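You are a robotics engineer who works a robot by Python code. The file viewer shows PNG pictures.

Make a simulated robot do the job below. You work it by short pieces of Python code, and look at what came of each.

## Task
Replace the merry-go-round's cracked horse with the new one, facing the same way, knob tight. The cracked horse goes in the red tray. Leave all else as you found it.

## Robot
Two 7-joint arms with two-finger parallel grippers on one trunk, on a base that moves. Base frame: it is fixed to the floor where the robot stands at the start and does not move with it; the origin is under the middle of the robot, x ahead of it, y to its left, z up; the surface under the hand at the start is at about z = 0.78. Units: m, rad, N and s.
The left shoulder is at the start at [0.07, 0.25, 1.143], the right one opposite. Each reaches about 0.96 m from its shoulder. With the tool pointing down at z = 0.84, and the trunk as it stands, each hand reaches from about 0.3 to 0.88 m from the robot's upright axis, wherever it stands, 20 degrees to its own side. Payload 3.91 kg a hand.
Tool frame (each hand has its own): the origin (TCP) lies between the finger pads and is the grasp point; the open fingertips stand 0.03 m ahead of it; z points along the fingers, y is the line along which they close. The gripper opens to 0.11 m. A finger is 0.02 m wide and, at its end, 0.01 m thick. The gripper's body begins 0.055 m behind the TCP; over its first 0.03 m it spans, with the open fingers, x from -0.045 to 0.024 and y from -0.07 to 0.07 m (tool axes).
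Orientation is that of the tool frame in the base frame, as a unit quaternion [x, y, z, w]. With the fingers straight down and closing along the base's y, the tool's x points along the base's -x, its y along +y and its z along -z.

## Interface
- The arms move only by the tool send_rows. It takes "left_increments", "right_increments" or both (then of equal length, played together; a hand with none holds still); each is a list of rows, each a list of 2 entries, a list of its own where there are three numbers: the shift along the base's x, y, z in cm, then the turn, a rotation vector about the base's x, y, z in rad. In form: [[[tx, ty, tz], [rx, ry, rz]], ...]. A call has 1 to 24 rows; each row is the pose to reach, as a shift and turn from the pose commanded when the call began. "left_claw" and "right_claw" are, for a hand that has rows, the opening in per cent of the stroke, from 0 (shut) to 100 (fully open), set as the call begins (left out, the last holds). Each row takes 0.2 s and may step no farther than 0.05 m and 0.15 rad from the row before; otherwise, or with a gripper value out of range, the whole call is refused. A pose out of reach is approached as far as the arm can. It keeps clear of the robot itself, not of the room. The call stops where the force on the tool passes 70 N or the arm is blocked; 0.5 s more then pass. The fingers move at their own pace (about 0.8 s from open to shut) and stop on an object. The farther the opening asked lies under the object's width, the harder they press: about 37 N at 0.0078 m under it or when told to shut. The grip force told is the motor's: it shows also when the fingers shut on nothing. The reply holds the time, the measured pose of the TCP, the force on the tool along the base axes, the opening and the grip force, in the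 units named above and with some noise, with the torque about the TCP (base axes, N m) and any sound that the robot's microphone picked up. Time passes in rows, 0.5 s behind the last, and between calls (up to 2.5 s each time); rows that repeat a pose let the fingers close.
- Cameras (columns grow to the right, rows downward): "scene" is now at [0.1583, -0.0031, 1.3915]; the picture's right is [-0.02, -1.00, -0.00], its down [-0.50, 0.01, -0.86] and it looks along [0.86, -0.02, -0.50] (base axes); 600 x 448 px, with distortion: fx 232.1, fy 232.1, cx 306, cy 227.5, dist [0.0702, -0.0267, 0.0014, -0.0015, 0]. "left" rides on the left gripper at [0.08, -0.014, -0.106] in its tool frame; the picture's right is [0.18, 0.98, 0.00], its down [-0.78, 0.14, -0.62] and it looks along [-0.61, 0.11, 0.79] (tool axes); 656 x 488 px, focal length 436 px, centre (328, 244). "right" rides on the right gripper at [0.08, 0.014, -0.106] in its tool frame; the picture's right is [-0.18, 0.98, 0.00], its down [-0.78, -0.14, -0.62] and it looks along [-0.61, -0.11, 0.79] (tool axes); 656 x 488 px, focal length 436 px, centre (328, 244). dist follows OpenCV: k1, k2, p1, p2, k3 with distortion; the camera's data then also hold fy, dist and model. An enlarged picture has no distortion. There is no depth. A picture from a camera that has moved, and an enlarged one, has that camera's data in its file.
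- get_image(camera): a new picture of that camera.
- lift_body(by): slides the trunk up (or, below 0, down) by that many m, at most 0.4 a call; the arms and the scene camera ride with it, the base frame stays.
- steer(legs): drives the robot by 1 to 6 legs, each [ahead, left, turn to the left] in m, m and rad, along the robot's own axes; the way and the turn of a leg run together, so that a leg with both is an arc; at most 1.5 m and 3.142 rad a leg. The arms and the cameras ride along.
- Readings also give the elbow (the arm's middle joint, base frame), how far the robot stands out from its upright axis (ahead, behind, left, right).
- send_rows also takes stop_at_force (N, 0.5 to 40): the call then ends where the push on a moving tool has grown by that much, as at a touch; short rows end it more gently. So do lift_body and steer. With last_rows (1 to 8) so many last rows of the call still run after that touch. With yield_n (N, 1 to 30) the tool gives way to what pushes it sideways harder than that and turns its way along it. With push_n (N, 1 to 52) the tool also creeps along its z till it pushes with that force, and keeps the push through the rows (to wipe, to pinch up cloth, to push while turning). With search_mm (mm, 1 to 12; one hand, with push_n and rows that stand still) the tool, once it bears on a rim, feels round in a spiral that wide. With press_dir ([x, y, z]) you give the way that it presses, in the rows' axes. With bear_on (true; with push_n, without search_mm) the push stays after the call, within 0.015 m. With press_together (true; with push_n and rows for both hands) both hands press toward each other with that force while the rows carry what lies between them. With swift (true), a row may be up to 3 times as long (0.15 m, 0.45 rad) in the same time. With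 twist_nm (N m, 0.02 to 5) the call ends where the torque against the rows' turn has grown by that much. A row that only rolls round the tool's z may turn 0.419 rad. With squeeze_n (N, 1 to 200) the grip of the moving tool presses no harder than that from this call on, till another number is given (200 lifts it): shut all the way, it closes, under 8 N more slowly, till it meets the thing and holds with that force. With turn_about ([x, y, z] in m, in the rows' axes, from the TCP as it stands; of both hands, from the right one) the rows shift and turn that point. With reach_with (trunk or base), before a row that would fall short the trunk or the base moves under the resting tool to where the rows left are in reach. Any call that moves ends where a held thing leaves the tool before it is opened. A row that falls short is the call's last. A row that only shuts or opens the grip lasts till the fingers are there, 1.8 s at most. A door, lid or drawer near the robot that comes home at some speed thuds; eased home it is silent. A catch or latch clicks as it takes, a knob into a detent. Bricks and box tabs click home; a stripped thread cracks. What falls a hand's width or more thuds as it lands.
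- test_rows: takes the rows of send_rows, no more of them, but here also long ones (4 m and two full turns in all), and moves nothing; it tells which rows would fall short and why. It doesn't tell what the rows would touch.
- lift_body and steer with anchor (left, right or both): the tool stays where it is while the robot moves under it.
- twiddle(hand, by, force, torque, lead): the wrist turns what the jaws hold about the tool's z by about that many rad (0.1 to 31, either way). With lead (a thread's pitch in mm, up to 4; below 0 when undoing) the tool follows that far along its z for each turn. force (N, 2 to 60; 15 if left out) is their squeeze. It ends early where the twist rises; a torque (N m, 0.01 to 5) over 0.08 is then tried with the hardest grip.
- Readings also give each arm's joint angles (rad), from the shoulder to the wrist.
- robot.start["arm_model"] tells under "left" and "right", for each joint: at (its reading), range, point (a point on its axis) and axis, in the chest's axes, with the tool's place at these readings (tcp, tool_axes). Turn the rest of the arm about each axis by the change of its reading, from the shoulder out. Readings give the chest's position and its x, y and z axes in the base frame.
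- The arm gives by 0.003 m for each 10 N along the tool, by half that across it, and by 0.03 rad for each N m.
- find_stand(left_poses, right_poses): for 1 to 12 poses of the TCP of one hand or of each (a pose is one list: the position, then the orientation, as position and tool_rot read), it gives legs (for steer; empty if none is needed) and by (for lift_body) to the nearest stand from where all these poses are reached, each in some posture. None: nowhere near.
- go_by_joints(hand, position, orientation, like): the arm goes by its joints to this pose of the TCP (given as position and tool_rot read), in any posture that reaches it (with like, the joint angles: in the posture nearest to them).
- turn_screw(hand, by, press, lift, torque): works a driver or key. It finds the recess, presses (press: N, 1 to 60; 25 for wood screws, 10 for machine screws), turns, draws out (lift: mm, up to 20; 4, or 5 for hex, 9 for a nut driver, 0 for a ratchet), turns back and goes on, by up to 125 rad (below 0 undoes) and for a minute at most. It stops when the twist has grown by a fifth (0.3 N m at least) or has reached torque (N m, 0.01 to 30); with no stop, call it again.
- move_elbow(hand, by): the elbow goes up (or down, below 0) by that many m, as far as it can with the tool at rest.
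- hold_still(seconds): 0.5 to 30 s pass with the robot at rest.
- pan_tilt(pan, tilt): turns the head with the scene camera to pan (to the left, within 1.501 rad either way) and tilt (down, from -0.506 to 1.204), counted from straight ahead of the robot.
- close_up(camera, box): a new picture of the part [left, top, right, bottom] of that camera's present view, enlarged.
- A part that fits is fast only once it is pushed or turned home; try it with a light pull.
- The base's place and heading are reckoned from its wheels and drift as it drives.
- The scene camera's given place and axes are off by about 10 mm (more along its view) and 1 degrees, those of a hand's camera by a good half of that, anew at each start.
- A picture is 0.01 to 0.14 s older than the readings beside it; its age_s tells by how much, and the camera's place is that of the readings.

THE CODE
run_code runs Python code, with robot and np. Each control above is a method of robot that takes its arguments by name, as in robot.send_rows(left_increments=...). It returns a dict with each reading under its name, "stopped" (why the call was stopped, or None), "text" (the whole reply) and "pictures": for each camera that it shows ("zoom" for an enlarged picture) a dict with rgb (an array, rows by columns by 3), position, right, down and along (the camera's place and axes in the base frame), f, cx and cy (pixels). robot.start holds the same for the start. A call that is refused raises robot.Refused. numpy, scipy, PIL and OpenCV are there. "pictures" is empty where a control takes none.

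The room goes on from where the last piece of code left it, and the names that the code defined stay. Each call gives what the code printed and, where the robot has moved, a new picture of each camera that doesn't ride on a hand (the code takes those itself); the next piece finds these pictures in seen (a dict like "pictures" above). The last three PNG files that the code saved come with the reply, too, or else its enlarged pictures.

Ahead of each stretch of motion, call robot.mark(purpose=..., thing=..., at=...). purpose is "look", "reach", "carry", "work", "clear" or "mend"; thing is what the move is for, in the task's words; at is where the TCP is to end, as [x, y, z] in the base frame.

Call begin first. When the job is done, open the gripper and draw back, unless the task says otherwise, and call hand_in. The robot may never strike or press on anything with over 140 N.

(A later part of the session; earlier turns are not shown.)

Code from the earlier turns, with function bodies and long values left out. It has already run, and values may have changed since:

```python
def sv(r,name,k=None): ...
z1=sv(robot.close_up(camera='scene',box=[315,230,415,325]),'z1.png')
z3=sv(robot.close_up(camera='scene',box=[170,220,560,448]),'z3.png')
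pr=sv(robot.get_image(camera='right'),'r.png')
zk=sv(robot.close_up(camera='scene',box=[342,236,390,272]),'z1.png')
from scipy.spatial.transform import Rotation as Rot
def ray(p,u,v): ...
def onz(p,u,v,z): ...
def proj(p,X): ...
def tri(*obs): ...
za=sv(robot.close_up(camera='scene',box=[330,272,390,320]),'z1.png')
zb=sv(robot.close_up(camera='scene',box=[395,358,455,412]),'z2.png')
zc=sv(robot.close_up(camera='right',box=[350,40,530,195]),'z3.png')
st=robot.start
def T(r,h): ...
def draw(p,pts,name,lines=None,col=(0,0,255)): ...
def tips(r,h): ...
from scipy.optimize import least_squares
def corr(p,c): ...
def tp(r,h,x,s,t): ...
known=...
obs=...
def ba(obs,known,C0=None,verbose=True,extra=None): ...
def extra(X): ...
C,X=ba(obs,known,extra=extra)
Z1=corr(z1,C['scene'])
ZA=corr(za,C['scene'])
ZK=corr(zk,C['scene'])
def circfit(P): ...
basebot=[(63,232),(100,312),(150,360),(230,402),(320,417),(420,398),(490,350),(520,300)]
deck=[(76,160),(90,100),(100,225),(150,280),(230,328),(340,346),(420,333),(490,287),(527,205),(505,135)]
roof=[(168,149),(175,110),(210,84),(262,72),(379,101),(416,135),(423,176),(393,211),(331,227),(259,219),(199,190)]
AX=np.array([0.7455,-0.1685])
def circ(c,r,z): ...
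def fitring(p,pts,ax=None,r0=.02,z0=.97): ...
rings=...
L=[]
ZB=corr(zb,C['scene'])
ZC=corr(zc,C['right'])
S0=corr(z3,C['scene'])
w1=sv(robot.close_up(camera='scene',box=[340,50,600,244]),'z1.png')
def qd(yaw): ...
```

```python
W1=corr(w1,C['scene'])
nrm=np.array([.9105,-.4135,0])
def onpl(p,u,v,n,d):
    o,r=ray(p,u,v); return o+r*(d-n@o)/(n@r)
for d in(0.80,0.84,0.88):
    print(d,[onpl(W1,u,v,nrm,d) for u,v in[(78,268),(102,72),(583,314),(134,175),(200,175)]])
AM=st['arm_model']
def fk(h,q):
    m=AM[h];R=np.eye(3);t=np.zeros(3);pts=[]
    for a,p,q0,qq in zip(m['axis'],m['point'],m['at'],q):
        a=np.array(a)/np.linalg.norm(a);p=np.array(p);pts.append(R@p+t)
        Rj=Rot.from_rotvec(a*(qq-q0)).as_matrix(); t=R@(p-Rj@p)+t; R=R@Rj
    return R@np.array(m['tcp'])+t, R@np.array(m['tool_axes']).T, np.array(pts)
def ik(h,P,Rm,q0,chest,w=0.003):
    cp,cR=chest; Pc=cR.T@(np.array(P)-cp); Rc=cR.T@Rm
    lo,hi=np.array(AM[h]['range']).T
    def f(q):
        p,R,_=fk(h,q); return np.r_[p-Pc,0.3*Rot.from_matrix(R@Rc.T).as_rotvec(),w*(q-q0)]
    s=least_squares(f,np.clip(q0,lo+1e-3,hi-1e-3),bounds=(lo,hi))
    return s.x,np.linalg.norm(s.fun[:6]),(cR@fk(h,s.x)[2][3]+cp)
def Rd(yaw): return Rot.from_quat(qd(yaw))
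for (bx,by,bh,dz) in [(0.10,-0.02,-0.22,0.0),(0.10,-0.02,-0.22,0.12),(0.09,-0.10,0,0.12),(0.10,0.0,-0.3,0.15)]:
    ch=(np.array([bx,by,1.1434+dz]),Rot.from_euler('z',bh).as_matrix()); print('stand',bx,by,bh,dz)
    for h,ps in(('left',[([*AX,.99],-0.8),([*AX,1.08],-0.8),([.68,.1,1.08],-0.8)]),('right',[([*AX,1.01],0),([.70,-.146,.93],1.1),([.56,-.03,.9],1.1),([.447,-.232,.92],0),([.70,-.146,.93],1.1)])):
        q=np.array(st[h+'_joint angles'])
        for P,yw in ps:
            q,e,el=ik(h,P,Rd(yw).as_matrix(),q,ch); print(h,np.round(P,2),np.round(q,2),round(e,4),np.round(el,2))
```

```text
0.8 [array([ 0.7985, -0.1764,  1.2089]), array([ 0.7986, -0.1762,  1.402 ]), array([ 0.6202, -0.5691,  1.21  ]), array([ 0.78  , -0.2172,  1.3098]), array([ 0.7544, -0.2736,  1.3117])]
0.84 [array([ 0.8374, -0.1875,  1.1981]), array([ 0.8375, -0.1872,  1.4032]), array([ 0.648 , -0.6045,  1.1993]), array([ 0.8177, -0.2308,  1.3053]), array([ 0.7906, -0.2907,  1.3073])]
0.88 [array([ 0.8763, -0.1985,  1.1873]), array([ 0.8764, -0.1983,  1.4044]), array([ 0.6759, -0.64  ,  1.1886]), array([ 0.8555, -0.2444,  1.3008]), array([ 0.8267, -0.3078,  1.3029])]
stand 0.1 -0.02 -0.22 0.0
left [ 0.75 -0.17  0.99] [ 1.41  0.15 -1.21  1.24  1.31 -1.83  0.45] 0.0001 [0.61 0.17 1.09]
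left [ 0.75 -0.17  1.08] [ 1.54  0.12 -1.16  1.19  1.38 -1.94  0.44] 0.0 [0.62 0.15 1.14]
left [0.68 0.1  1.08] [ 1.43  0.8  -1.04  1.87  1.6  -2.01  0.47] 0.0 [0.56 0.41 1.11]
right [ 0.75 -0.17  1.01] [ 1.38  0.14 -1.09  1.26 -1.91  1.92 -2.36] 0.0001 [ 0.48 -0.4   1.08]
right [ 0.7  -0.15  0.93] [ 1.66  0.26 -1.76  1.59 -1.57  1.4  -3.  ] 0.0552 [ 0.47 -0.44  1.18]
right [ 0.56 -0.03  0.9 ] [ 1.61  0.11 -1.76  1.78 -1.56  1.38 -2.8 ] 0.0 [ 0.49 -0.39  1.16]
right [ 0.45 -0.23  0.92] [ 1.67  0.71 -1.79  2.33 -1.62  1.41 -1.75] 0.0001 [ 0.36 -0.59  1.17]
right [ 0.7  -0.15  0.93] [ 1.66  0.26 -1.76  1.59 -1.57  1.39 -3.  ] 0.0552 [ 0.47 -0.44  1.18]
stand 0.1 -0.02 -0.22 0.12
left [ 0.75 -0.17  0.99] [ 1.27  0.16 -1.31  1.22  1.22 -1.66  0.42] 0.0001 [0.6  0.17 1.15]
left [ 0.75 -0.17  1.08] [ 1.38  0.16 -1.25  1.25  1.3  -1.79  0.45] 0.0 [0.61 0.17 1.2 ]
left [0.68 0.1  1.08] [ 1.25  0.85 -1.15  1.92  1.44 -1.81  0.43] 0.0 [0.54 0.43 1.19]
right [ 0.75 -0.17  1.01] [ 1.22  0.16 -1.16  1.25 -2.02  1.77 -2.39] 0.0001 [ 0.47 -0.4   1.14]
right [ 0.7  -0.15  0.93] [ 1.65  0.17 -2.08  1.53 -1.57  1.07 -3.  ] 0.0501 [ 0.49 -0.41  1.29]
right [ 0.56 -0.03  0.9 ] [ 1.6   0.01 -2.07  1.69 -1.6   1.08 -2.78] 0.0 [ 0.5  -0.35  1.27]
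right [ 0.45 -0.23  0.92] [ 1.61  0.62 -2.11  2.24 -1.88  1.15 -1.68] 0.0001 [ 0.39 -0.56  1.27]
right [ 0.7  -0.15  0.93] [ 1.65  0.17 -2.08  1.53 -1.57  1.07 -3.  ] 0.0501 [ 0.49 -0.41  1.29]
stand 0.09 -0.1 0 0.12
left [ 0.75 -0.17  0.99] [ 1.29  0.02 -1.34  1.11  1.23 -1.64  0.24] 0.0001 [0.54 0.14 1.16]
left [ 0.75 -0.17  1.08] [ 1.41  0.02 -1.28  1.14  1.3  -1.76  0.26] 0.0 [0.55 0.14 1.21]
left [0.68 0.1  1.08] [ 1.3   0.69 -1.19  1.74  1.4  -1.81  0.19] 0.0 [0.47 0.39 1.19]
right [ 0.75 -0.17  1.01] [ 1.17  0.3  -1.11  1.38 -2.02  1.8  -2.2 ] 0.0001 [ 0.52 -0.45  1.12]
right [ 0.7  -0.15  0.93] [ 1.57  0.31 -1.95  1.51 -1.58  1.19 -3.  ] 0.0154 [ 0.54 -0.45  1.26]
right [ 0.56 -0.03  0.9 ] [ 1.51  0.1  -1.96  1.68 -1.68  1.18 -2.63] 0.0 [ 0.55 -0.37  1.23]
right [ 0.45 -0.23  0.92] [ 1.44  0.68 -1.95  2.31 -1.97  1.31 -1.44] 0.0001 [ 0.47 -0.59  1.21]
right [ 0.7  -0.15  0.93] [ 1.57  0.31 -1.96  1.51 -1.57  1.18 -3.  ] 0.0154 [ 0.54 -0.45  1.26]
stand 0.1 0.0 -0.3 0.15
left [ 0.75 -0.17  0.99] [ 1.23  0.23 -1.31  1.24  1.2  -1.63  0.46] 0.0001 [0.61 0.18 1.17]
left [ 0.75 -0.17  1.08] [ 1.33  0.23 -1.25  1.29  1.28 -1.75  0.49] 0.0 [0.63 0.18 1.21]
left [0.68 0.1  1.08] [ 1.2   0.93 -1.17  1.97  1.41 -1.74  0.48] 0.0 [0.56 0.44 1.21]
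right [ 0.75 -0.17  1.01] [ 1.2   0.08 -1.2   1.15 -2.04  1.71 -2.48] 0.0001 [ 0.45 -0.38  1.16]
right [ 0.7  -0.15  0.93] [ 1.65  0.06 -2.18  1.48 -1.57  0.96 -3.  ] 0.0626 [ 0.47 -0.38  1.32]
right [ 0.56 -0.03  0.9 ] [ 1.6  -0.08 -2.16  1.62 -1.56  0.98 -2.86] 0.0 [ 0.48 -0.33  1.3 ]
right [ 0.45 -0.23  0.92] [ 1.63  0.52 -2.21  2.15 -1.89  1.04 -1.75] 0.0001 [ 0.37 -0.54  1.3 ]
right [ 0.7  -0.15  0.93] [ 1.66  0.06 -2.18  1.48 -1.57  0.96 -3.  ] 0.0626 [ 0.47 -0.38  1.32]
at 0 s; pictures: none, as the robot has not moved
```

```python
def Rt(yaw,tilt=0.0):
    # tool down, wrist leaning toward the camera side (tool +x) by tilt
    return Rot.from_euler('z',yaw)*Rot.from_euler('y',-tilt)*Rot.from_quat([0,1,0,0])
print(Rt(0,0.3).apply([0,0,1]))
for (bx,by,bh,dz) in [(0,0,0,0),(0.06,-0.03,-0.1,0.0),(0.08,-0.02,-0.15,0.0),(0.08,-0.06,0,0.)]:
    ch=(np.array([bx,by,1.1434+dz]),Rot.from_euler('z',bh).as_matrix()); print('stand',bx,by,bh,dz)
    for h,ps in(('left',[([AX[0]-.008,AX[1]+.006,.992],-0.6,.35),([AX[0]-.008,AX[1]+.006,1.08],-0.6,.35),([.66,.17,1.08],-0.6,.35)]),('right',[([*AX,1.01],-.4,0),([*AX,1.05],-.4,0),([.62,-.21,.82],-.4,0),([.70,-.146,.93],-.3,.2),([.56,-.03,.88],-.3,.2),([.447,-.232,.92],-1.36,.2),([.70,-.146,.93],-.3,.2)])):
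        q=np.array(st[h+'_joint angles'])
        for P,yw,tl in ps:
            q,e,el=ik(h,P,Rt(yw,tl).as_matrix(),q,ch); print(h,np.round(P,2),np.round(q,2),round(e,4),np.round(el,2))
```

```text
[ 0.2955  0.     -0.9553]
stand 0 0 0 0
left [ 0.74 -0.16  0.99] [ 1.48 -0.18 -1.27  0.81  1.17 -1.41  0.35] 0.0002 [0.46 0.16 1.12]
left [ 0.74 -0.16  1.08] [ 1.61 -0.21 -1.21  0.74  1.22 -1.5   0.31] 0.0 [0.45 0.15 1.17]
left [0.66 0.17 1.08] [ 1.45  0.64 -1.09  1.64  1.37 -1.65  0.34] 0.0001 [0.4  0.47 1.11]
right [ 0.75 -0.17  1.01] [ 1.4   0.32 -1.03  1.05 -1.97  1.9  -2.12] 0.0001 [ 0.45 -0.36  1.09]
right [ 0.75 -0.17  1.05] [ 1.46  0.31 -1.02  1.02 -1.95  1.94 -2.13] 0.0 [ 0.45 -0.35  1.11]
right [ 0.62 -0.21  0.82] [ 1.    0.62 -1.07  1.58 -2.03  1.7  -1.93] 0.0 [ 0.35 -0.47  0.97]
right [ 0.7  -0.15  0.93] [ 1.23  0.43 -1.11  1.42 -2.12  1.74 -2.01] 0.0 [ 0.42 -0.4   1.03]
right [ 0.56 -0.03  0.88] [ 1.08  0.32 -1.19  1.77 -2.2   1.85 -1.6 ] 0.0 [ 0.41 -0.36  0.97]
right [ 0.45 -0.23  0.92] [ 1.06  0.83 -1.1   2.22 -1.9   2.01 -0.54] 0.0001 [ 0.32 -0.53  1.01]
right [ 0.7  -0.15  0.93] [ 1.32  0.46 -1.26  1.42 -2.01  1.66 -1.96] 0.0001 [ 0.42 -0.41  1.06]
stand 0.06 -0.03 -0.1 0.0
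left [ 0.74 -0.16  0.99] [ 1.4   0.13 -1.25  1.32  1.13 -1.53  0.61] 0.0001 [0.55 0.21 1.08]
left [ 0.74 -0.16  1.08] [ 1.52  0.11 -1.18  1.28  1.2  -1.64  0.59] 0.0 [0.55 0.2  1.13]
left [0.66 0.17 1.08] [ 1.38  0.93 -1.01  1.94  1.45 -1.68  0.44] 0.0 [0.43 0.5  1.11]
right [ 0.75 -0.17  1.01] [ 1.37  0.22 -1.04  1.21 -1.95  1.93 -1.98] 0.0001 [ 0.48 -0.39  1.08]
right [ 0.75 -0.17  1.05] [ 1.42  0.21 -1.02  1.18 -1.92  1.98 -1.98] 0.0 [ 0.48 -0.39  1.1 ]
right [ 0.62 -0.21  0.82] [ 0.99  0.51 -1.13  1.69 -2.06  1.75 -1.82] 0.0 [ 0.39 -0.49  0.95]
right [ 0.7  -0.15  0.93] [ 1.22  0.31 -1.15  1.53 -2.13  1.79 -1.89] 0.0 [ 0.45 -0.42  1.02]
right [ 0.56 -0.03  0.88] [ 1.07  0.16 -1.25  1.82 -2.22  1.9  -1.5 ] 0.0 [ 0.45 -0.37  0.96]
right [ 0.45 -0.23  0.92] [ 1.15  0.68 -1.25  2.3  -1.85  2.01 -0.36] 0.0001 [ 0.37 -0.55  1.02]
right [ 0.7  -0.15  0.93] [ 1.37  0.36 -1.37  1.53 -1.96  1.65 -1.82] 0.0001 [ 0.46 -0.44  1.07]
stand 0.08 -0.02 -0.15 0.0
left [ 0.74 -0.16  0.99] [ 1.39  0.19 -1.24  1.43  1.12 -1.57  0.7 ] 0.0001 [0.58 0.22 1.08]
left [ 0.74 -0.16  1.08] [ 1.51  0.17 -1.17  1.39  1.2  -1.67  0.68] 0.0 [0.58 0.21 1.13]
left [0.66 0.17 1.08] [ 1.36  1.01 -0.99  2.04  1.47 -1.68  0.52] 0.0 [0.46 0.51 1.11]
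right [ 0.75 -0.17  1.01] [ 1.36  0.2  -1.05  1.25 -1.94  1.94 -1.97] 0.0001 [ 0.48 -0.4   1.07]
right [ 0.75 -0.17  1.05] [ 1.42  0.19 -1.03  1.22 -1.91  1.99 -1.97] 0.0 [ 0.49 -0.39  1.1 ]
right [ 0.62 -0.21  0.82] [ 0.98  0.49 -1.14  1.72 -2.06  1.75 -1.82] 0.0 [ 0.39 -0.49  0.95]
right [ 0.7  -0.15  0.93] [ 1.21  0.29 -1.16  1.57 -2.12  1.8  -1.89] 0.0 [ 0.46 -0.43  1.02]
right [ 0.56 -0.03  0.88] [ 1.06  0.14 -1.27  1.85 -2.22  1.92 -1.5 ] 0.0 [ 0.45 -0.37  0.96]
right [ 0.45 -0.23  0.92] [ 1.16  0.66 -1.27  2.33 -1.85  2.01 -0.37] 0.0001 [ 0.37 -0.55  1.02]
right [ 0.7  -0.15  0.93] [ 1.37  0.34 -1.38  1.57 -1.95  1.65 -1.81] 0.0001 [ 0.46 -0.44  1.07]
stand 0.08 -0.06 0 0.0
left [ 0.74 -0.16  0.99] [ 1.4   0.08 -1.26  1.36  1.13 -1.54  0.6 ] 0.0001 [0.54 0.2  1.08]
left [ 0.74 -0.16  1.08] [ 1.52  0.05 -1.18  1.31  1.22 -1.64  0.58] 0.0 [0.55 0.19 1.13]
left [0.66 0.17 1.08] [ 1.37  0.86 -1.    1.92  1.45 -1.69  0.39] 0.0 [0.42 0.48 1.1 ]
right [ 0.75 -0.17  1.01] [ 1.31  0.34 -1.    1.39 -1.92  1.98 -1.84] 0.0001 [ 0.52 -0.43  1.06]
right [ 0.75 -0.17  1.05] [ 1.39  0.34 -1.02  1.36 -1.85  2.01 -1.82] 0.0 [ 0.53 -0.43  1.09]
right [ 0.62 -0.21  0.82] [ 0.96  0.61 -1.14  1.83 -2.03  1.73 -1.67] 0.0 [ 0.43 -0.52  0.96]
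right [ 0.7  -0.15  0.93] [ 1.21  0.41 -1.16  1.67 -2.09  1.82 -1.75] 0.0 [ 0.5  -0.45  1.02]
right [ 0.56 -0.03  0.88] [ 1.07  0.21 -1.27  1.89 -2.2   1.93 -1.36] 0.0 [ 0.5  -0.37  0.96]
right [ 0.45 -0.23  0.92] [ 1.15  0.71 -1.27  2.4  -1.81  2.01 -0.17] 0.0001 [ 0.44 -0.56  1.02]
right [ 0.7  -0.15  0.93] [ 1.37  0.46 -1.38  1.67 -1.94  1.67 -1.68] 0.0001 [ 0.51 -0.47  1.08]
at 0 s; pictures: none, as the robot has not moved
```

```python
from scipy.interpolate import PchipInterpolator
last={'r':st}
def rd():
    return last['r']
def show(r,h):
    print('t',r['time'],'stopped',r['stopped'],'| pos',r[h+'_position'],'rot',r[h+'_tool_rot'],'F',r[h+'_force'],'Tq',r[h+'_torque'],'gap',r[h+'_finger_gap'],'grip',r[h+'_gripper_force'],'q',r[h+'_joint angles'])
def rows_for(h,wps,v=0.04,w=0.125,n=None,start=None):
    P0,R0=start or T(rd(),h)
    Ps=[P0]+[np.array(p,float) for p,_ in wps]; rv=[np.zeros(3)]
    for _,R in wps: rv.append(rv[-1] if R is None else (R*R0.inv()).as_rotvec())
    Y=np.c_[np.array(Ps)-P0,np.array(rv)]
    seg=np.maximum(np.linalg.norm(np.diff(Y[:,:3],axis=0),axis=1)/v,np.linalg.norm(np.diff(Y[:,3:],axis=0),axis=1)/w)+1e-3
    s=np.r_[0,np.cumsum(seg)]; f=PchipInterpolator(s,Y)
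    N=n or min(24,max(2,int(np.ceil(s[-1]*1.25))+1))
    while True:
        t=np.arange(0,N+1)/N; a=0.2
        e=np.where(t<a,t*t/(2*a),np.where(t>1-a,(1-a)-(1-t)**2/(2*a),t-a/2))/(1-a)
        Z=f(e*s[-1]); D=np.diff(Z,axis=0)
        if (np.linalg.norm(D[:,:3],axis=1).max()<0.049 and np.linalg.norm(D[:,3:],axis=1).max()<0.148) or N>=24: break
        N+=1
    return [[(z[:3]*100).round(3).tolist(),z[3:].round(4).tolist()] for z in Z[1:]]
def go(h,wps,claw=None,v=0.04,w=0.125,n=None,test=True,**kw):
    rows=rows_for(h,wps,v,w,n)
    if test:
        t=robot.test_rows(**{h+'_increments':rows})['text']
        if 'every row is in reach' not in t: raise Exception(t)
    a={h+'_increments':rows}
    if claw is not None: a[h+'_claw']=claw
    r=robot.send_rows(**a,**kw); last['r']=r; show(r,h); return r
def rel(h,d,n=3,claw=None,rot=(0,0,0),hold=0,**kw):
    rows=[[(np.array(d)*100*(i+1)/n).round(3).tolist(),(np.array(rot)*(i+1)/n).round(4).tolist()] for i in range(n)]
    rows+=[rows[-1]]*hold
    a={h+'_increments':rows}
    if claw is not None: a[h+'_claw']=claw
    r=robot.send_rows(**a,**kw); last['r']=r; show(r,h); return r
robot.mark(purpose='reach',thing='knob',at=[0.7455,-0.1685,1.01])
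r=go('right',[([0.655,-0.20,1.055],Rt(-0.8))],claw=50)
print(r['text']); print(r['pictures'].keys())
ra=sv(robot.get_image(camera='right'),'r.png'); ra_r=r
```

```text
t 3.1 stopped None | pos [0.6548, -0.2012, 1.0558] rot [0.39, 0.921, 0.001, 0.001] F [-1.1, 0.4, -0.9] Tq [-0.03, 0.02, -0.03] gap 0.0554 grip 0.0 q [1.635, 0.625, -1.401, 1.503, -1.536, 1.777, -1.456]
time: 3.1
left_position: [0.4915, 0.1016, 1.0051]
left_tool_rot: [0.0, 1.0, 0.001, -0.001]
left_force: [-0.2, 0.0, 0.3]
left_torque: [-0.03, -0.04, -0.03]
left_finger_gap: 0.1103
left_gripper_force: 0.1
left_joint angles: [1.246, 0.51, -1.049, 2.019, 1.452, -2.011, 1.408]
left_elbow: [0.4119, 0.4289, 1.04]
right_position: [0.6548, -0.2012, 1.0558]
right_tool_rot: [0.39, 0.921, 0.001, 0.001]
right_force: [-1.1, 0.4, -0.9]
right_torque: [-0.03, 0.02, -0.03]
right_finger_gap: 0.0554
right_gripper_force: 0.0
right_joint angles: [1.635, 0.625, -1.401, 1.503, -1.536, 1.777, -1.456]
right_elbow: [0.4063, -0.4674, 1.1721]
right joints allow a turn about the tool's z of: [4.363, -1.396]
trunk travel left (down, up): [-0.578, 0.362]
robot x, y, heading: [-0.0007, 0.0001, -0.004]
stands out: [0.712, 0.29, 0.511, 0.547]
chest position: [0.0051, -0.001, 1.1446]
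chest axes: [[1.0, 0.0001, -0.0043], [-0.0001, 1.0, 0.0003], [0.0043, -0.0003, 1.0]]
head pan, tilt: [-0.019, 0.524]
dict_keys([])
at 3 s; pictures: scene, r.png
```

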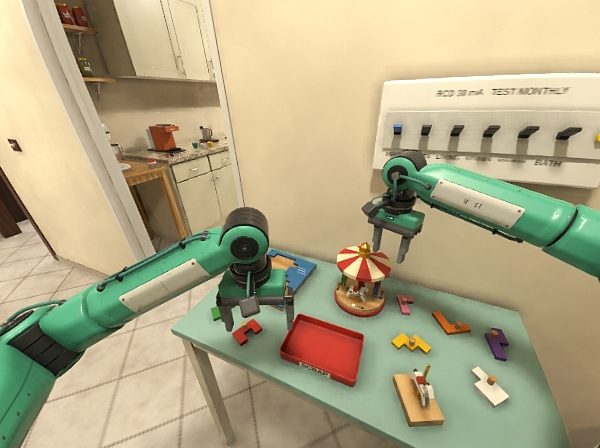

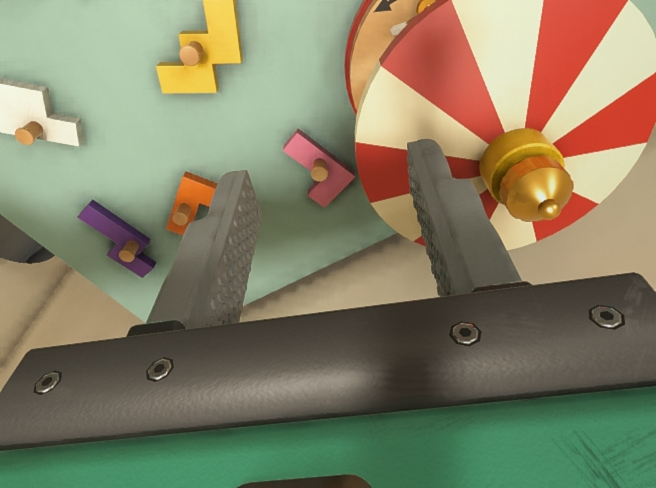

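```python
ra1=sv(robot.close_up(camera='right',box=[440,110,610,237]),'z1.png')
ra2=sv(robot.close_up(camera='right',box=[0,20,370,295]),'z2.png')
sa1=sv(robot.close_up(camera='scene',box=[370,285,540,412]),'z3.png')
print(sa1['position'],z1['position'],sa1['along'],z1['along'])
```

```text
[ 0.1595 -0.0023  1.3942] [ 0.1583 -0.0031  1.3915] [ 0.8633 -0.0162 -0.5044] [ 0.8637 -0.016  -0.5037]
at 3 s; pictures: z1.png, z2.png, z3.png
```

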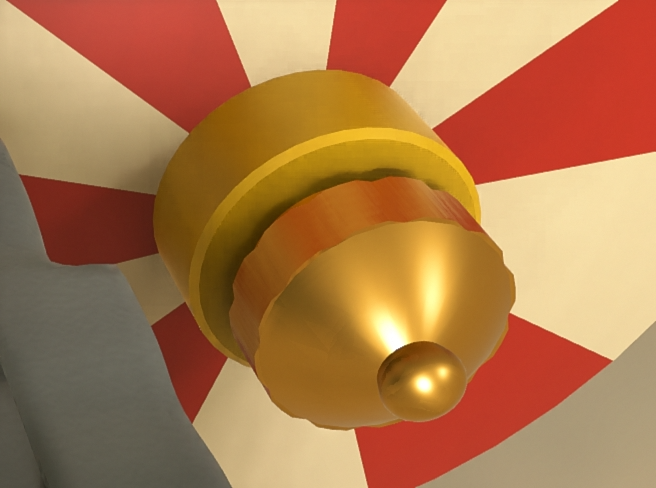

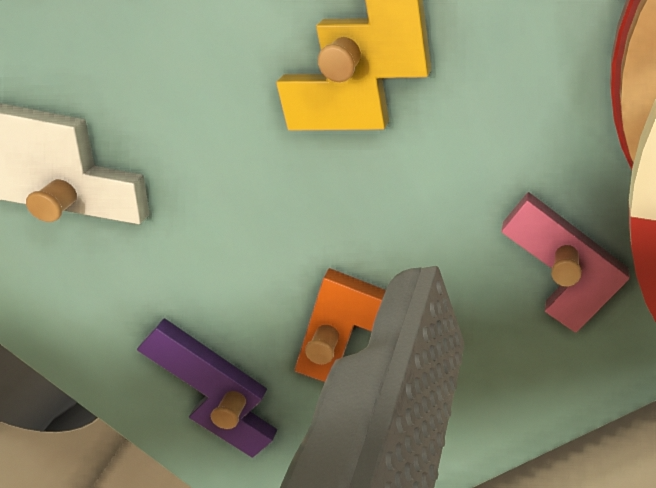

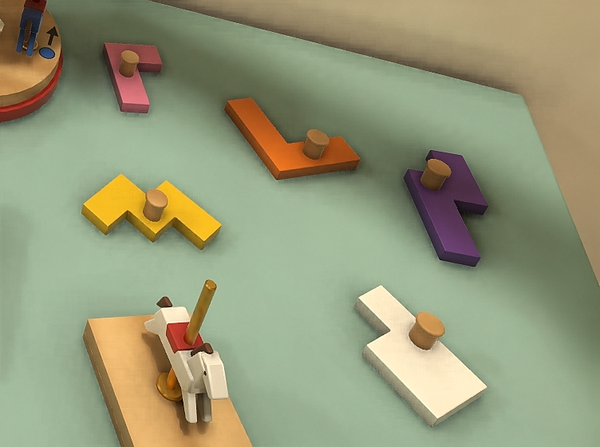

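```python
obs['ypeg']+=[('right',ra2,336,63),('scene',sa1,157,197)]
obs['gpeg']+=[('right',ra2,44,206),('scene',sa1,431,323)]
obs['ppeg']=[('right',ra2,566,272),('scene',sa1,130,56),('scene',z1,483,321)]
obs['opeg']=[('right',ra2,319,352),('scene',sa1,318,137),('right',pr,245,309)]
obs['vpeg']=[('right',ra2,224,418),('scene',sa1,439,168)]
obs['ball']=[('right',ra1,422,381),('scene',zk,296,71)]
obs['p1']=[('right',ra2,628,279),('scene',z1,447,304)]
obs['p2']=[('right',ra2,502,232),('scene',z1,508,383)]
obs['w1']=[('right',ra2,140,223),('scene',sa1,381,285),('right',pr,224,208)]
def extra(X):
    r=[(X[k][2]-X['r1'][2])/0.0005 for k in('r2','r3','r4','p1','p2','w1')]+[(X['r1'][2]-0.79)/0.005,(X['tc'][2]-0.78)/0.004]
    r+=[(X[k][2]-X['b1'][2])/0.0005 for k in('b2','b3')]+[(X[k][2]-X['ypeg'][2])/0.0005 for k in('gpeg','rpeg','ppeg','opeg','vpeg')]
    return r
C,X=ba(obs,known,C,extra=extra)
RA1=corr(ra1,C['right']);ZK=corr(zk,C['scene']);AX=X['ball'][:2].copy()
L=[]
for k,v,z0 in [('collar bottom',[(154,200),(188,133),(249,88),(327,69),(390,87)],.96),('collar top',[(189,290),(215,215),(280,155),(370,127),(450,152),(480,205)],.976),('knob bottom',[(231,300),(270,224),(330,188),(400,177)],.984),('knob top',[(256,350),(290,272),(350,232),(420,220),(485,235),(515,290),(340,429)],.993)]:
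    x,e=fitring(RA1,v,z0=z0); print(k,x,e); L.append(circ(AX,*x))
draw(RA1,[X['ball']],'z1.png',L); draw(ZK,[X['ball']],'z2.png',L)
SA1=corr(sa1,C['scene']); print('back edge',[onz(SA1,u,v,.78) for u,v in[(160,0),(523,95)]])
```

```text
{'scene': array([-0.007 ,  0.0022,  0.0159,  0.0124, -0.0188,  0.0061]), 'left': array([ 0.0029, -0.0028,  0.0044,  0.0046,  0.0013,  0.0053]), 'right': array([ 0.0013,  0.0024,  0.002 , -0.0053, -0.0064,  0.002 ])} cost 16.38993387163441
poletop [ 0.448  -0.2325  0.9117] [[0.0, -0.5], [-0.1, -0.7]]
ypeg [ 0.5733 -0.2729  0.8096] [[-0.4, 0.5], [0.1, 1.3], [-0.2, 0.3], [-0.1, 0.5]]
gpeg [ 0.4803 -0.4142  0.8097] [[0.3, 0.8], [-0.3, -0.1], [0.1, 0.6], [-1.0, -0.1]]
b1 [ 0.4045 -0.27    0.8004] [[1.2, 0.7], [1.8, 1.5]]
b2 [ 0.4016 -0.2001  0.8003] [[0.0, -0.4], [-0.0, -0.5]]
b3 [ 0.4908 -0.196   0.8005] [[-0.7, 0.2], [-0.7, -0.1]]
rpeg [0.6297 0.1892 0.8097] [[-0.0, 0.6], [-0.1, 0.5]]
r1 [0.6136 0.2219 0.79  ] [[0.0, 0.3], [-0.0, 0.3]]
r2 [0.6624 0.1721 0.79  ] [[-0.7, -0.0], [-0.6, -0.0]]
r3 [0.6282 0.1394 0.79  ] [[-0.4, -0.4], [-0.2, -0.3]]
r4 [0.5805 0.1905 0.79  ] [[0.2, -1.0], [0.3, -0.8]]
tc [0.6464 0.4133 0.7785] [[0.4, 0.1], [0.3, 0.1]]
ppeg [ 0.712  -0.3039  0.8097] [[-0.1, 0.4], [-0.0, 0.6], [-0.4, -0.1]]
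opeg [ 0.6245 -0.422   0.8096] [[-0.2, -0.2], [-0.3, 0.2], [-0.3, 0.7]]
vpeg [ 0.5953 -0.499   0.8096] [[-0.3, -0.1], [-0.1, -0.5]]
ball [ 0.7522 -0.1708  1.0008] [[-0.2, 0.1], [-0.2, -0.0]]
p1 [ 0.7479 -0.2968  0.79  ] [[0.8, -1.6], [2.2, -1.0]]
p2 [ 0.6766 -0.3115  0.79  ] [[0.0, -0.4], [0.3, -0.4]]
w1 [ 0.5168 -0.4115  0.7901] [[0.4, -0.3], [-0.4, 0.1], [-1.0, -0.3]]
[[0.1, 1.1], [1.2, -1.0], [-0.6, 0.5], [-1.1, 0.2], [4.4, 1.0], [-0.4, 0.3], [-2.1, -2.4], [0.0, -1.8], [-0.3, 1.6], [-0.2, -1.8], [1.5, 1.8], [0.3, -1.1], [-1.6, 1.6], [0.8, -1.7], [1.8, 1.5]]
collar bottom [0.0181 0.9547] 0.00020313731868455698
collar top [0.018  0.9722] 0.00024452995787094603
knob bottom [0.0148 0.9786] 0.0001523727846760841
knob top [0.015  0.9892] 0.0004701730534146537
back edge [array([ 0.8146, -0.3777,  0.78  ]), array([ 0.6886, -0.6482,  0.78  ])]
at 3 s; pictures: z1.png, z2.png
```

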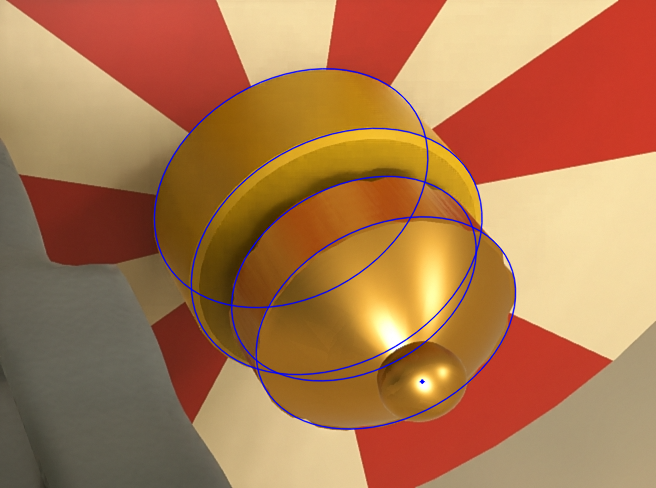

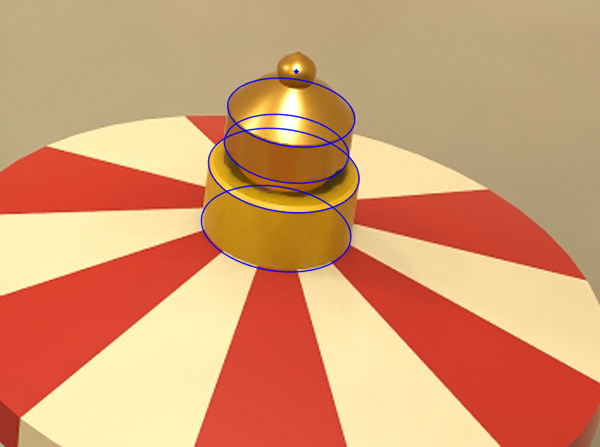

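```python
r=go('right',[([AX[0]-0.006,AX[1]-0.002,1.047],Rt(-1.25)),([*AX,1.016],Rt(-1.3))],v=0.022)
rb=sv(robot.get_image(camera='right'),'r.png'); rb_r=r
rb1=sv(robot.close_up(camera='right',box=[220,100,460,280]),'z1.png')
RB1=corr(rb1,C['right']); draw(RB1,[X['ball']],'z1.png',L); print(proj(RB1,X['ball']))
sv(robot.close_up(camera='scene',box=[290,130,470,320]),'z2.png');
```

```text
t 5.6 stopped None | pos [0.7513, -0.1688, 1.0147] rot [0.605, 0.797, -0.004, -0.003] F [-0.2, -0.4, -0.1] Tq [0.03, -0.01, 0.02] gap 0.0554 grip 0.1 q [1.602, 0.384, -1.447, 1.056, -1.613, 1.709, -1.171]
[305.7356 288.5224]
at 6 s; pictures: scene, r.png, z1.png, z2.png
```

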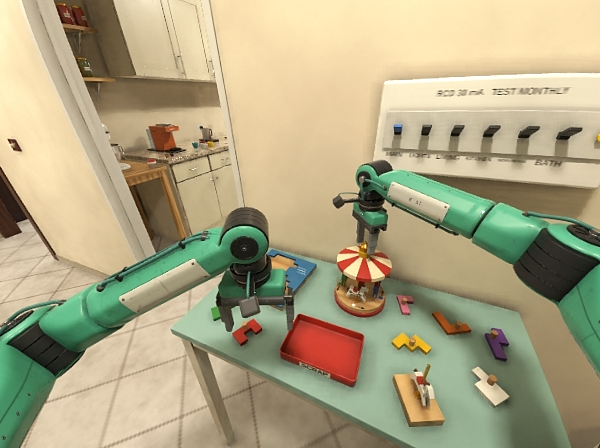

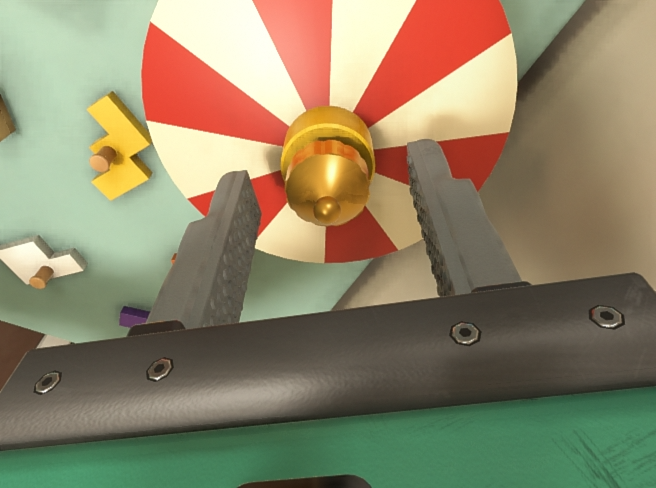

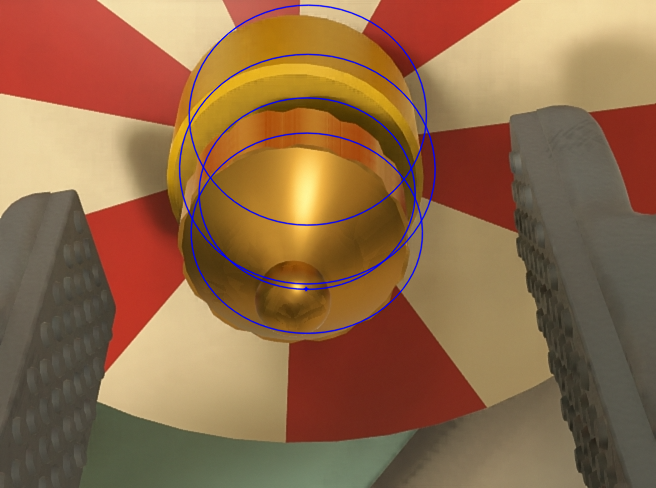

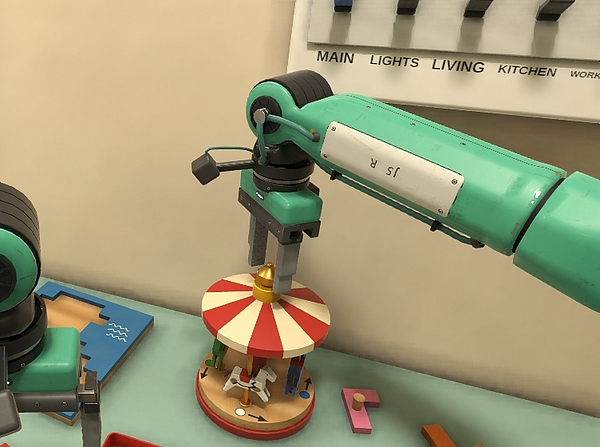

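```python
obs['ball']+=[('right',rb1,292.5,298)]
obs['ypeg']+=[('right',rb,100,161)]
obs['gpeg']+=[('right',rb,38,281)]
obs['w1']+=[('right',rb,83,270)]
C,X=ba(obs,known,C,extra=extra)
RB1=corr(rb1,C['right'])
print(onz(RB1,292.5,298,X['ball'][2]), T(rd(),'right')[0])
print(rb['position'],rb1['position'],rb['along'],rb1['along'])
AX=onz(RB1,292.5,298,X['ball'][2])[:2]
for k,v,z0 in [('collar bottom',[(178,117),(205,55),(250,22),(302,14),(370,45),(403,88)],.96),('collar top',[(168,170),(200,105),(296,64),(380,95),(422,170)],.976),('knob top',[(182,245),(215,178),(295,146),(370,172),(409,240),(305,342)],.993)]:
    x,e=fitring(RB1,v,z0=z0); print(k,x,e)
print(robot.get_image(camera='right').keys())
```

```text
{'scene': array([-0.0075,  0.0034,  0.0155,  0.015 , -0.0181,  0.0057]), 'left': array([ 0.0031, -0.0031,  0.0044,  0.0023,  0.    ,  0.0052]), 'right': array([ 0.0012,  0.0016,  0.0019, -0.0091, -0.0057,  0.0025])} cost 18.904865147376807
poletop [ 0.4481 -0.2325  0.9118] [[0.0, -0.4], [-0.1, -0.6]]
ypeg [ 0.574  -0.2731  0.8098] [[-0.7, 0.5], [-0.1, 1.1], [0.3, -0.0], [-0.3, 0.5], [-0.8, 1.6]]
gpeg [ 0.4809 -0.4145  0.8098] [[0.1, 0.7], [-0.5, -0.1], [0.3, 0.2], [-1.2, -0.1], [-0.5, 1.2]]
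b1 [ 0.4049 -0.27    0.8007] [[1.2, 0.6], [1.8, 1.3]]
b2 [ 0.402  -0.2001  0.8006] [[0.1, -0.5], [0.0, -0.6]]
b3 [ 0.4912 -0.1961  0.8008] [[-0.9, 0.0], [-0.9, -0.3]]
rpeg [0.6304 0.1891 0.8098] [[-0.0, 0.7], [-0.1, 0.5]]
r1 [0.614  0.2216 0.7906] [[0.0, 0.3], [-0.0, 0.3]]
r2 [0.6628 0.1718 0.7906] [[-0.7, 0.0], [-0.6, 0.0]]
r3 [0.6287 0.1392 0.7906] [[-0.4, -0.3], [-0.3, -0.3]]
r4 [0.5809 0.1902 0.7905] [[0.2, -1.0], [0.3, -0.8]]
tc [0.6472 0.4132 0.7786] [[0.3, 0.1], [0.3, 0.1]]
ppeg [ 0.7128 -0.3044  0.8098] [[0.3, 0.5], [0.1, 0.8], [-0.3, 0.2]]
opeg [ 0.6252 -0.4225  0.8098] [[0.2, -0.3], [-0.2, 0.3], [-0.7, 0.4]]
vpeg [ 0.5959 -0.4997  0.8097] [[-0.0, -0.3], [0.2, -0.3]]
ball [ 0.7504 -0.1704  1.0029] [[-0.8, 1.0], [0.1, -0.6], [-0.2, -1.8]]
p1 [ 0.7485 -0.2973  0.7905] [[0.9, -1.6], [2.4, -0.8]]
p2 [ 0.6771 -0.3119  0.7905] [[0.2, -0.4], [0.5, -0.3]]
w1 [ 0.5173 -0.4117  0.7906] [[0.3, -0.5], [-0.3, -0.2], [-1.3, -0.2], [-0.0, -0.1]]
[[0.0, 1.2], [1.1, -0.8], [-0.6, 0.7], [-1.1, 0.4], [4.5, 0.9], [-0.4, 0.2], [-2.2, -2.3], [0.1, -1.3], [-0.3, 2.0], [-0.0, -1.3], [1.7, 2.1], [0.4, -1.2], [-1.5, 1.4], [0.8, -1.7], [1.8, 1.4]]
[ 0.7505 -0.1707  1.0029] [ 0.7513 -0.1688  1.0147]
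[ 0.7437 -0.0883  1.1219] [ 0.7437 -0.0883  1.1219] [ 0.0513 -0.6141 -0.7875] [ 0.0513 -0.6141 -0.7875]
collar bottom [0.0175 0.9578] 0.0005552053754818674
collar top [0.0176 0.9753] 0.00020128054510464358
knob top [0.0145 0.9922] 0.00037986328051557543
dict_keys(['stopped', 'text', 'taken', 'pictures'])
at 6 s; pictures: none, as the robot has not moved
```

```python
AX=np.array([0.7508,-0.1712])
r=go('right',[([*AX,1.0085],Rt(-1.3))],claw=38,n=2)
robot.mark(purpose='work',thing='knob',at=[*AX,1.0085])
r=rel('right',[0,0,0],n=1,claw=0,squeeze_n=20)
rc1=sv(robot.close_up(camera='right',box=[220,100,460,280]),'z1.png'); rc_r=r
RC1=corr(rc1,C['right']); P,R=T(r,'right'); draw(RC1,[P+R.apply([0,0,z]) for z in(0,.006,.018)],'z1.png')
sc1=sv(robot.close_up(camera='scene',box=[342,228,390,264]),'z2.png')
sc2=sv(robot.close_up(camera='scene',box=[315,230,415,325]),'z3.png')
```

```text
t 6.4 stopped None | pos [0.7501, -0.1722, 1.0096] rot [0.605, 0.796, 0.002, 0.004] F [-0.8, -0.1, -1.0] Tq [0.02, 0.05, 0.0] gap 0.0411 grip 0.0 q [1.593, 0.4, -1.449, 1.082, -1.623, 1.688, -1.162]
t 7.5 stopped None | pos [0.7499, -0.1722, 1.0096] rot [0.605, 0.796, 0.001, 0.003] F [-2.4, -1.0, -0.5] Tq [0.06, 0.01, 0.03] gap 0.0294 grip 18.3 q [1.593, 0.398, -1.449, 1.079, -1.623, 1.689, -1.164]
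at 8 s; pictures: scene, z1.png, z2.png, z3.png
```

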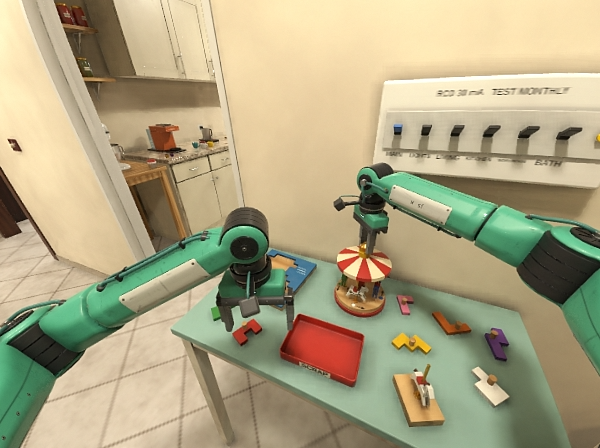

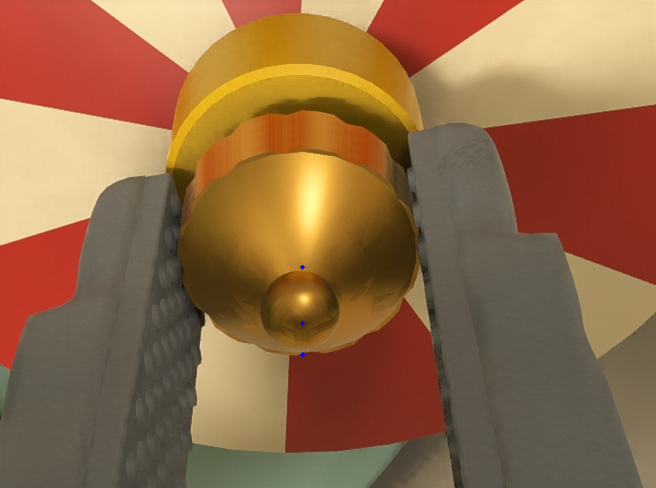

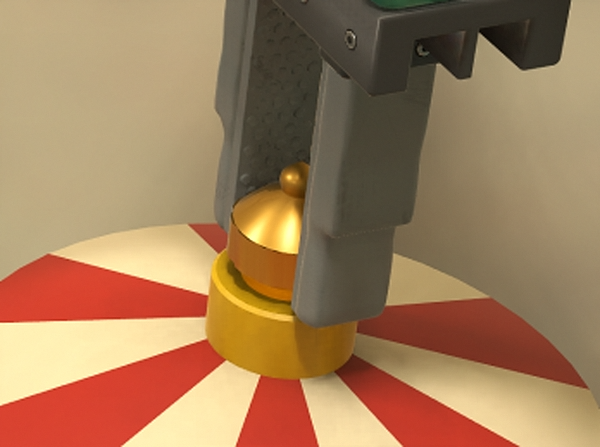

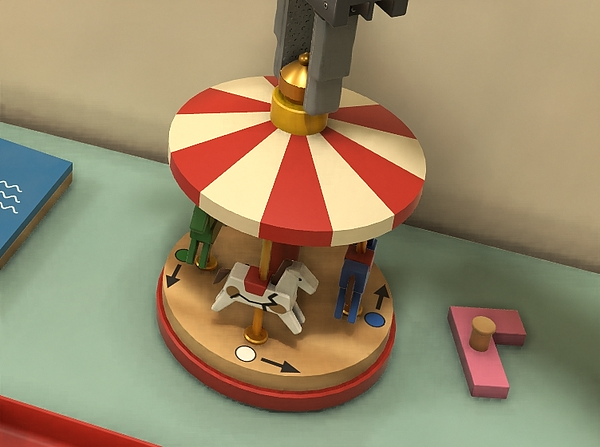

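```python
r=rel('right',[0,0,0],n=4,rot=(0,0,0.36),squeeze_n=30,twist_nm=0.7)
print(r['text'])
rd1=sv(robot.close_up(camera='right',box=[220,100,460,280]),'z1.png')
sd2=sv(robot.close_up(camera='scene',box=[315,230,415,325]),'z3.png')
```

```text
t 8.7 stopped None | pos [0.7521, -0.1708, 1.0098] rot [0.453, 0.892, 0.001, 0.003] F [3.7, 0.3, 0.6] Tq [0.02, -0.01, -0.02] gap 0.029 grip 29.1 q [1.595, 0.4, -1.452, 1.082, -1.62, 1.686, -1.524]
time: 8.7
left_position: [0.4917, 0.102, 1.0049]
left_tool_rot: [0.0, 1.0, 0.0, -0.001]
left_force: [0.5, 0.4, -0.4]
left_torque: [0.0, 0.02, 0.0]
left_finger_gap: 0.1103
left_gripper_force: 0.0
left_joint angles: [1.246, 0.51, -1.049, 2.021, 1.454, -2.011, 1.41]
left_elbow: [0.4119, 0.4289, 1.04]
right_position: [0.7521, -0.1708, 1.0098]
right_tool_rot: [0.453, 0.892, 0.001, 0.003]
right_force: [3.7, 0.3, 0.6]
right_torque: [0.02, -0.01, -0.02]
right_finger_gap: 0.029
right_gripper_force: 29.1
right_joint angles: [1.595, 0.4, -1.452, 1.082, -1.62, 1.686, -1.524]
right_elbow: [0.4453, -0.3871, 1.1582]
right joints allow a turn about the tool's z of: [4.538, -1.396]
trunk travel left (down, up): [-0.578, 0.362]
robot x, y, heading: [-0.0006, 0.0001, -0.004]
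stands out: [0.81, 0.29, 0.511, 0.465]
chest position: [0.007, -0.0009, 1.1453]
chest axes: [[1.0, 0.0001, -0.005], [-0.0001, 1.0, -0.0001], [0.005, 0.0001, 1.0]]
head pan, tilt: [-0.019, 0.524]
at 9 s; pictures: scene, z1.png, z3.png
```

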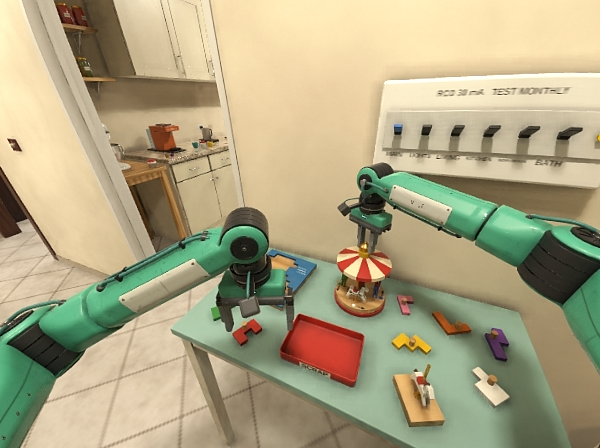

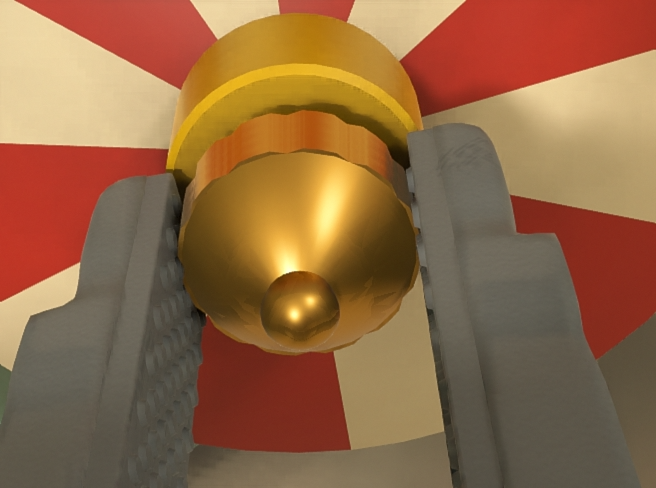

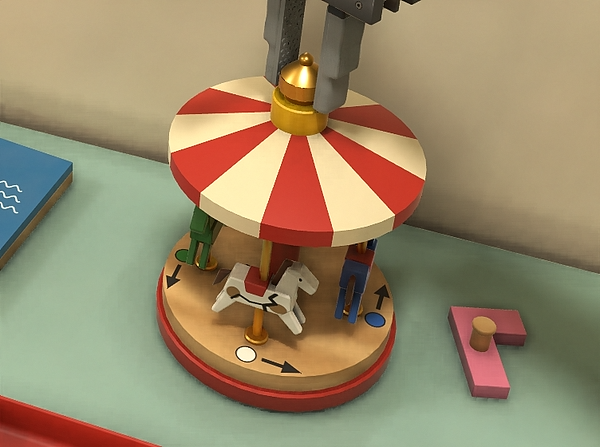

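```python
r=robot.twiddle(hand='right',by=-6.28,force=20,lead=-1.5); last['r']=r; show(r,'right'); print(r['text'])
re1=sv(robot.close_up(camera='right',box=[220,100,460,280]),'z1.png')
se1=sv(robot.close_up(camera='scene',box=[342,228,390,264]),'z2.png')
se2=sv(robot.close_up(camera='scene',box=[315,230,415,325]),'z3.png')
```

```text
t 24.5 stopped None | pos [0.7503, -0.1725, 1.0123] rot [0.457, 0.89, 0.006, -0.002] F [0.0, 0.5, 1.2] Tq [0.0, 0.03, 0.01] gap 0.0456 grip 0.1 q [1.595, 0.401, -1.442, 1.079, -1.611, 1.691, -1.517]
time: 24.5
left_position: [0.4918, 0.1019, 1.0049]
left_tool_rot: [0.0, 1.0, 0.001, -0.001]
left_force: [0.0, 0.3, 0.3]
left_mean force: [-0.02, 0.02, 0.23]
left_torque: [0.02, 0.01, 0.02]
left_finger_gap: 0.1103
left_gripper_force: 0.0
left_joint angles: [1.246, 0.51, -1.049, 2.021, 1.452, -2.011, 1.408]
left_elbow: [0.4119, 0.4289, 1.04]
right_position: [0.7503, -0.1725, 1.0123]
right_tool_rot: [0.457, 0.89, 0.006, -0.002]
right_force: [0.0, 0.5, 1.2]
right_mean force: [-0.27, 0.04, -1.25]
right_torque: [0.0, 0.03, 0.01]
right_finger_gap: 0.0456
right_gripper_force: 0.1
right_joint angles: [1.595, 0.401, -1.442, 1.079, -1.611, 1.691, -1.517]
right_elbow: [0.4445, -0.3847, 1.1578]
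trunk travel left (down, up): [-0.581, 0.359]
robot x, y, heading: [-0.0007, 0.0001, -0.004]
stands out: [0.81, 0.29, 0.511, 0.466]
chest position: [0.0068, -0.001, 1.1454]
chest axes: [[1.0, 0.0, -0.0048], [0.0, 1.0, 0.0], [0.0048, 0.0, 1.0]]
head pan, tilt: [-0.019, 0.524]
fingers rolled: -6.283
strokes: 3
at 24 s; pictures: scene, z1.png, z2.png, z3.png
```

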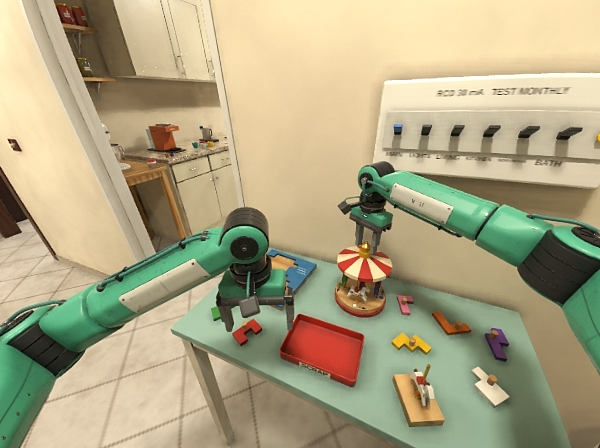

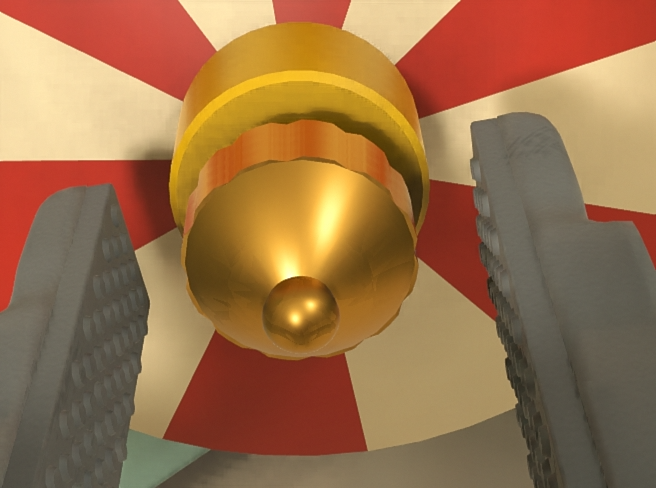

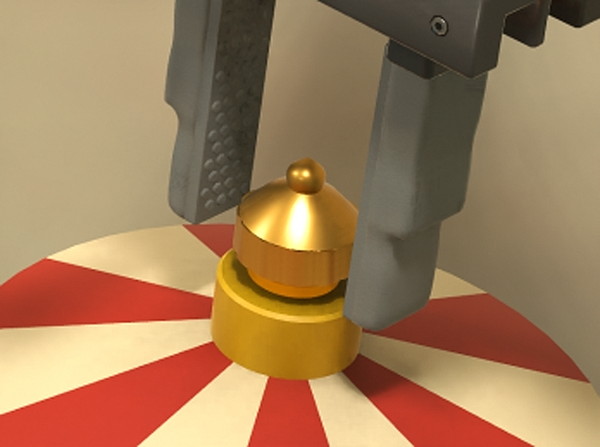

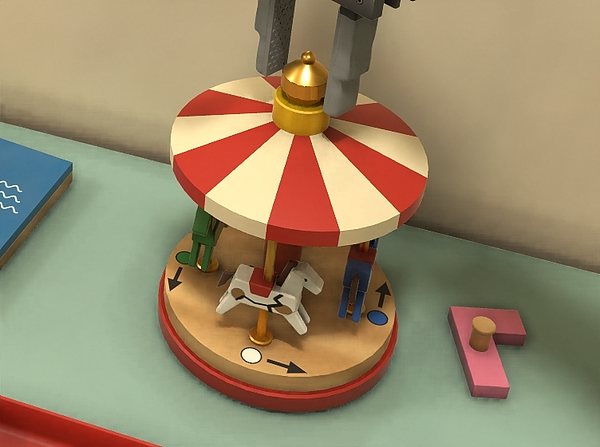

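```python
r=robot.twiddle(hand='right',by=-28,force=20,lead=-1.5); last['r']=r; show(r,'right'); print(r['text'])
rf1=sv(robot.close_up(camera='right',box=[220,100,460,280]),'z1.png'); rf_r=r
sf1=sv(robot.close_up(camera='scene',box=[342,228,390,264]),'z2.png')
sf2=sv(robot.close_up(camera='scene',box=[315,230,415,325]),'z3.png')
```

```text
t 86.8 stopped None | pos [0.75, -0.1715, 1.0175] rot [0.757, 0.653, 0.006, -0.002] F [0.4, -0.2, -0.3] Tq [-0.01, 0.0, 0.01] gap 0.0459 grip 0.0 q [1.593, 0.4, -1.424, 1.08, -1.625, 1.702, -0.747]
time: 86.8
left_position: [0.4916, 0.1019, 1.005]
left_tool_rot: [0.0, 1.0, 0.001, -0.001]
left_force: [0.5, 0.3, -0.2]
left_mean force: [-0.14, 0.08, 0.03]
left_torque: [-0.01, -0.01, 0.02]
left_finger_gap: 0.1103
left_gripper_force: 0.0
left_joint angles: [1.246, 0.51, -1.049, 2.021, 1.454, -2.011, 1.408]
left_elbow: [0.4119, 0.4289, 1.04]
right_position: [0.75, -0.1715, 1.0175]
right_tool_rot: [0.757, 0.653, 0.006, -0.002]
right_force: [0.4, -0.2, -0.3]
right_mean force: [-0.6, -0.4, -0.19]
right_torque: [-0.01, 0.0, 0.01]
right_finger_gap: 0.0459
right_gripper_force: 0.0
right_joint angles: [1.593, 0.4, -1.424, 1.08, -1.625, 1.702, -0.747]
right_elbow: [0.4452, -0.3859, 1.1584]
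trunk travel left (down, up): [-0.581, 0.359]
robot x, y, heading: [-0.0007, 0.0001, -0.004]
stands out: [0.809, 0.29, 0.511, 0.466]
chest position: [0.0066, -0.001, 1.1454]
chest axes: [[1.0, 0.0, -0.0047], [0.0, 1.0, 0.0], [0.0047, 0.0, 1.0]]
head pan, tilt: [-0.019, 0.524]
fingers rolled: -21.223
strokes: 9
at 87 s; pictures: scene, z1.png, z2.png, z3.png
```

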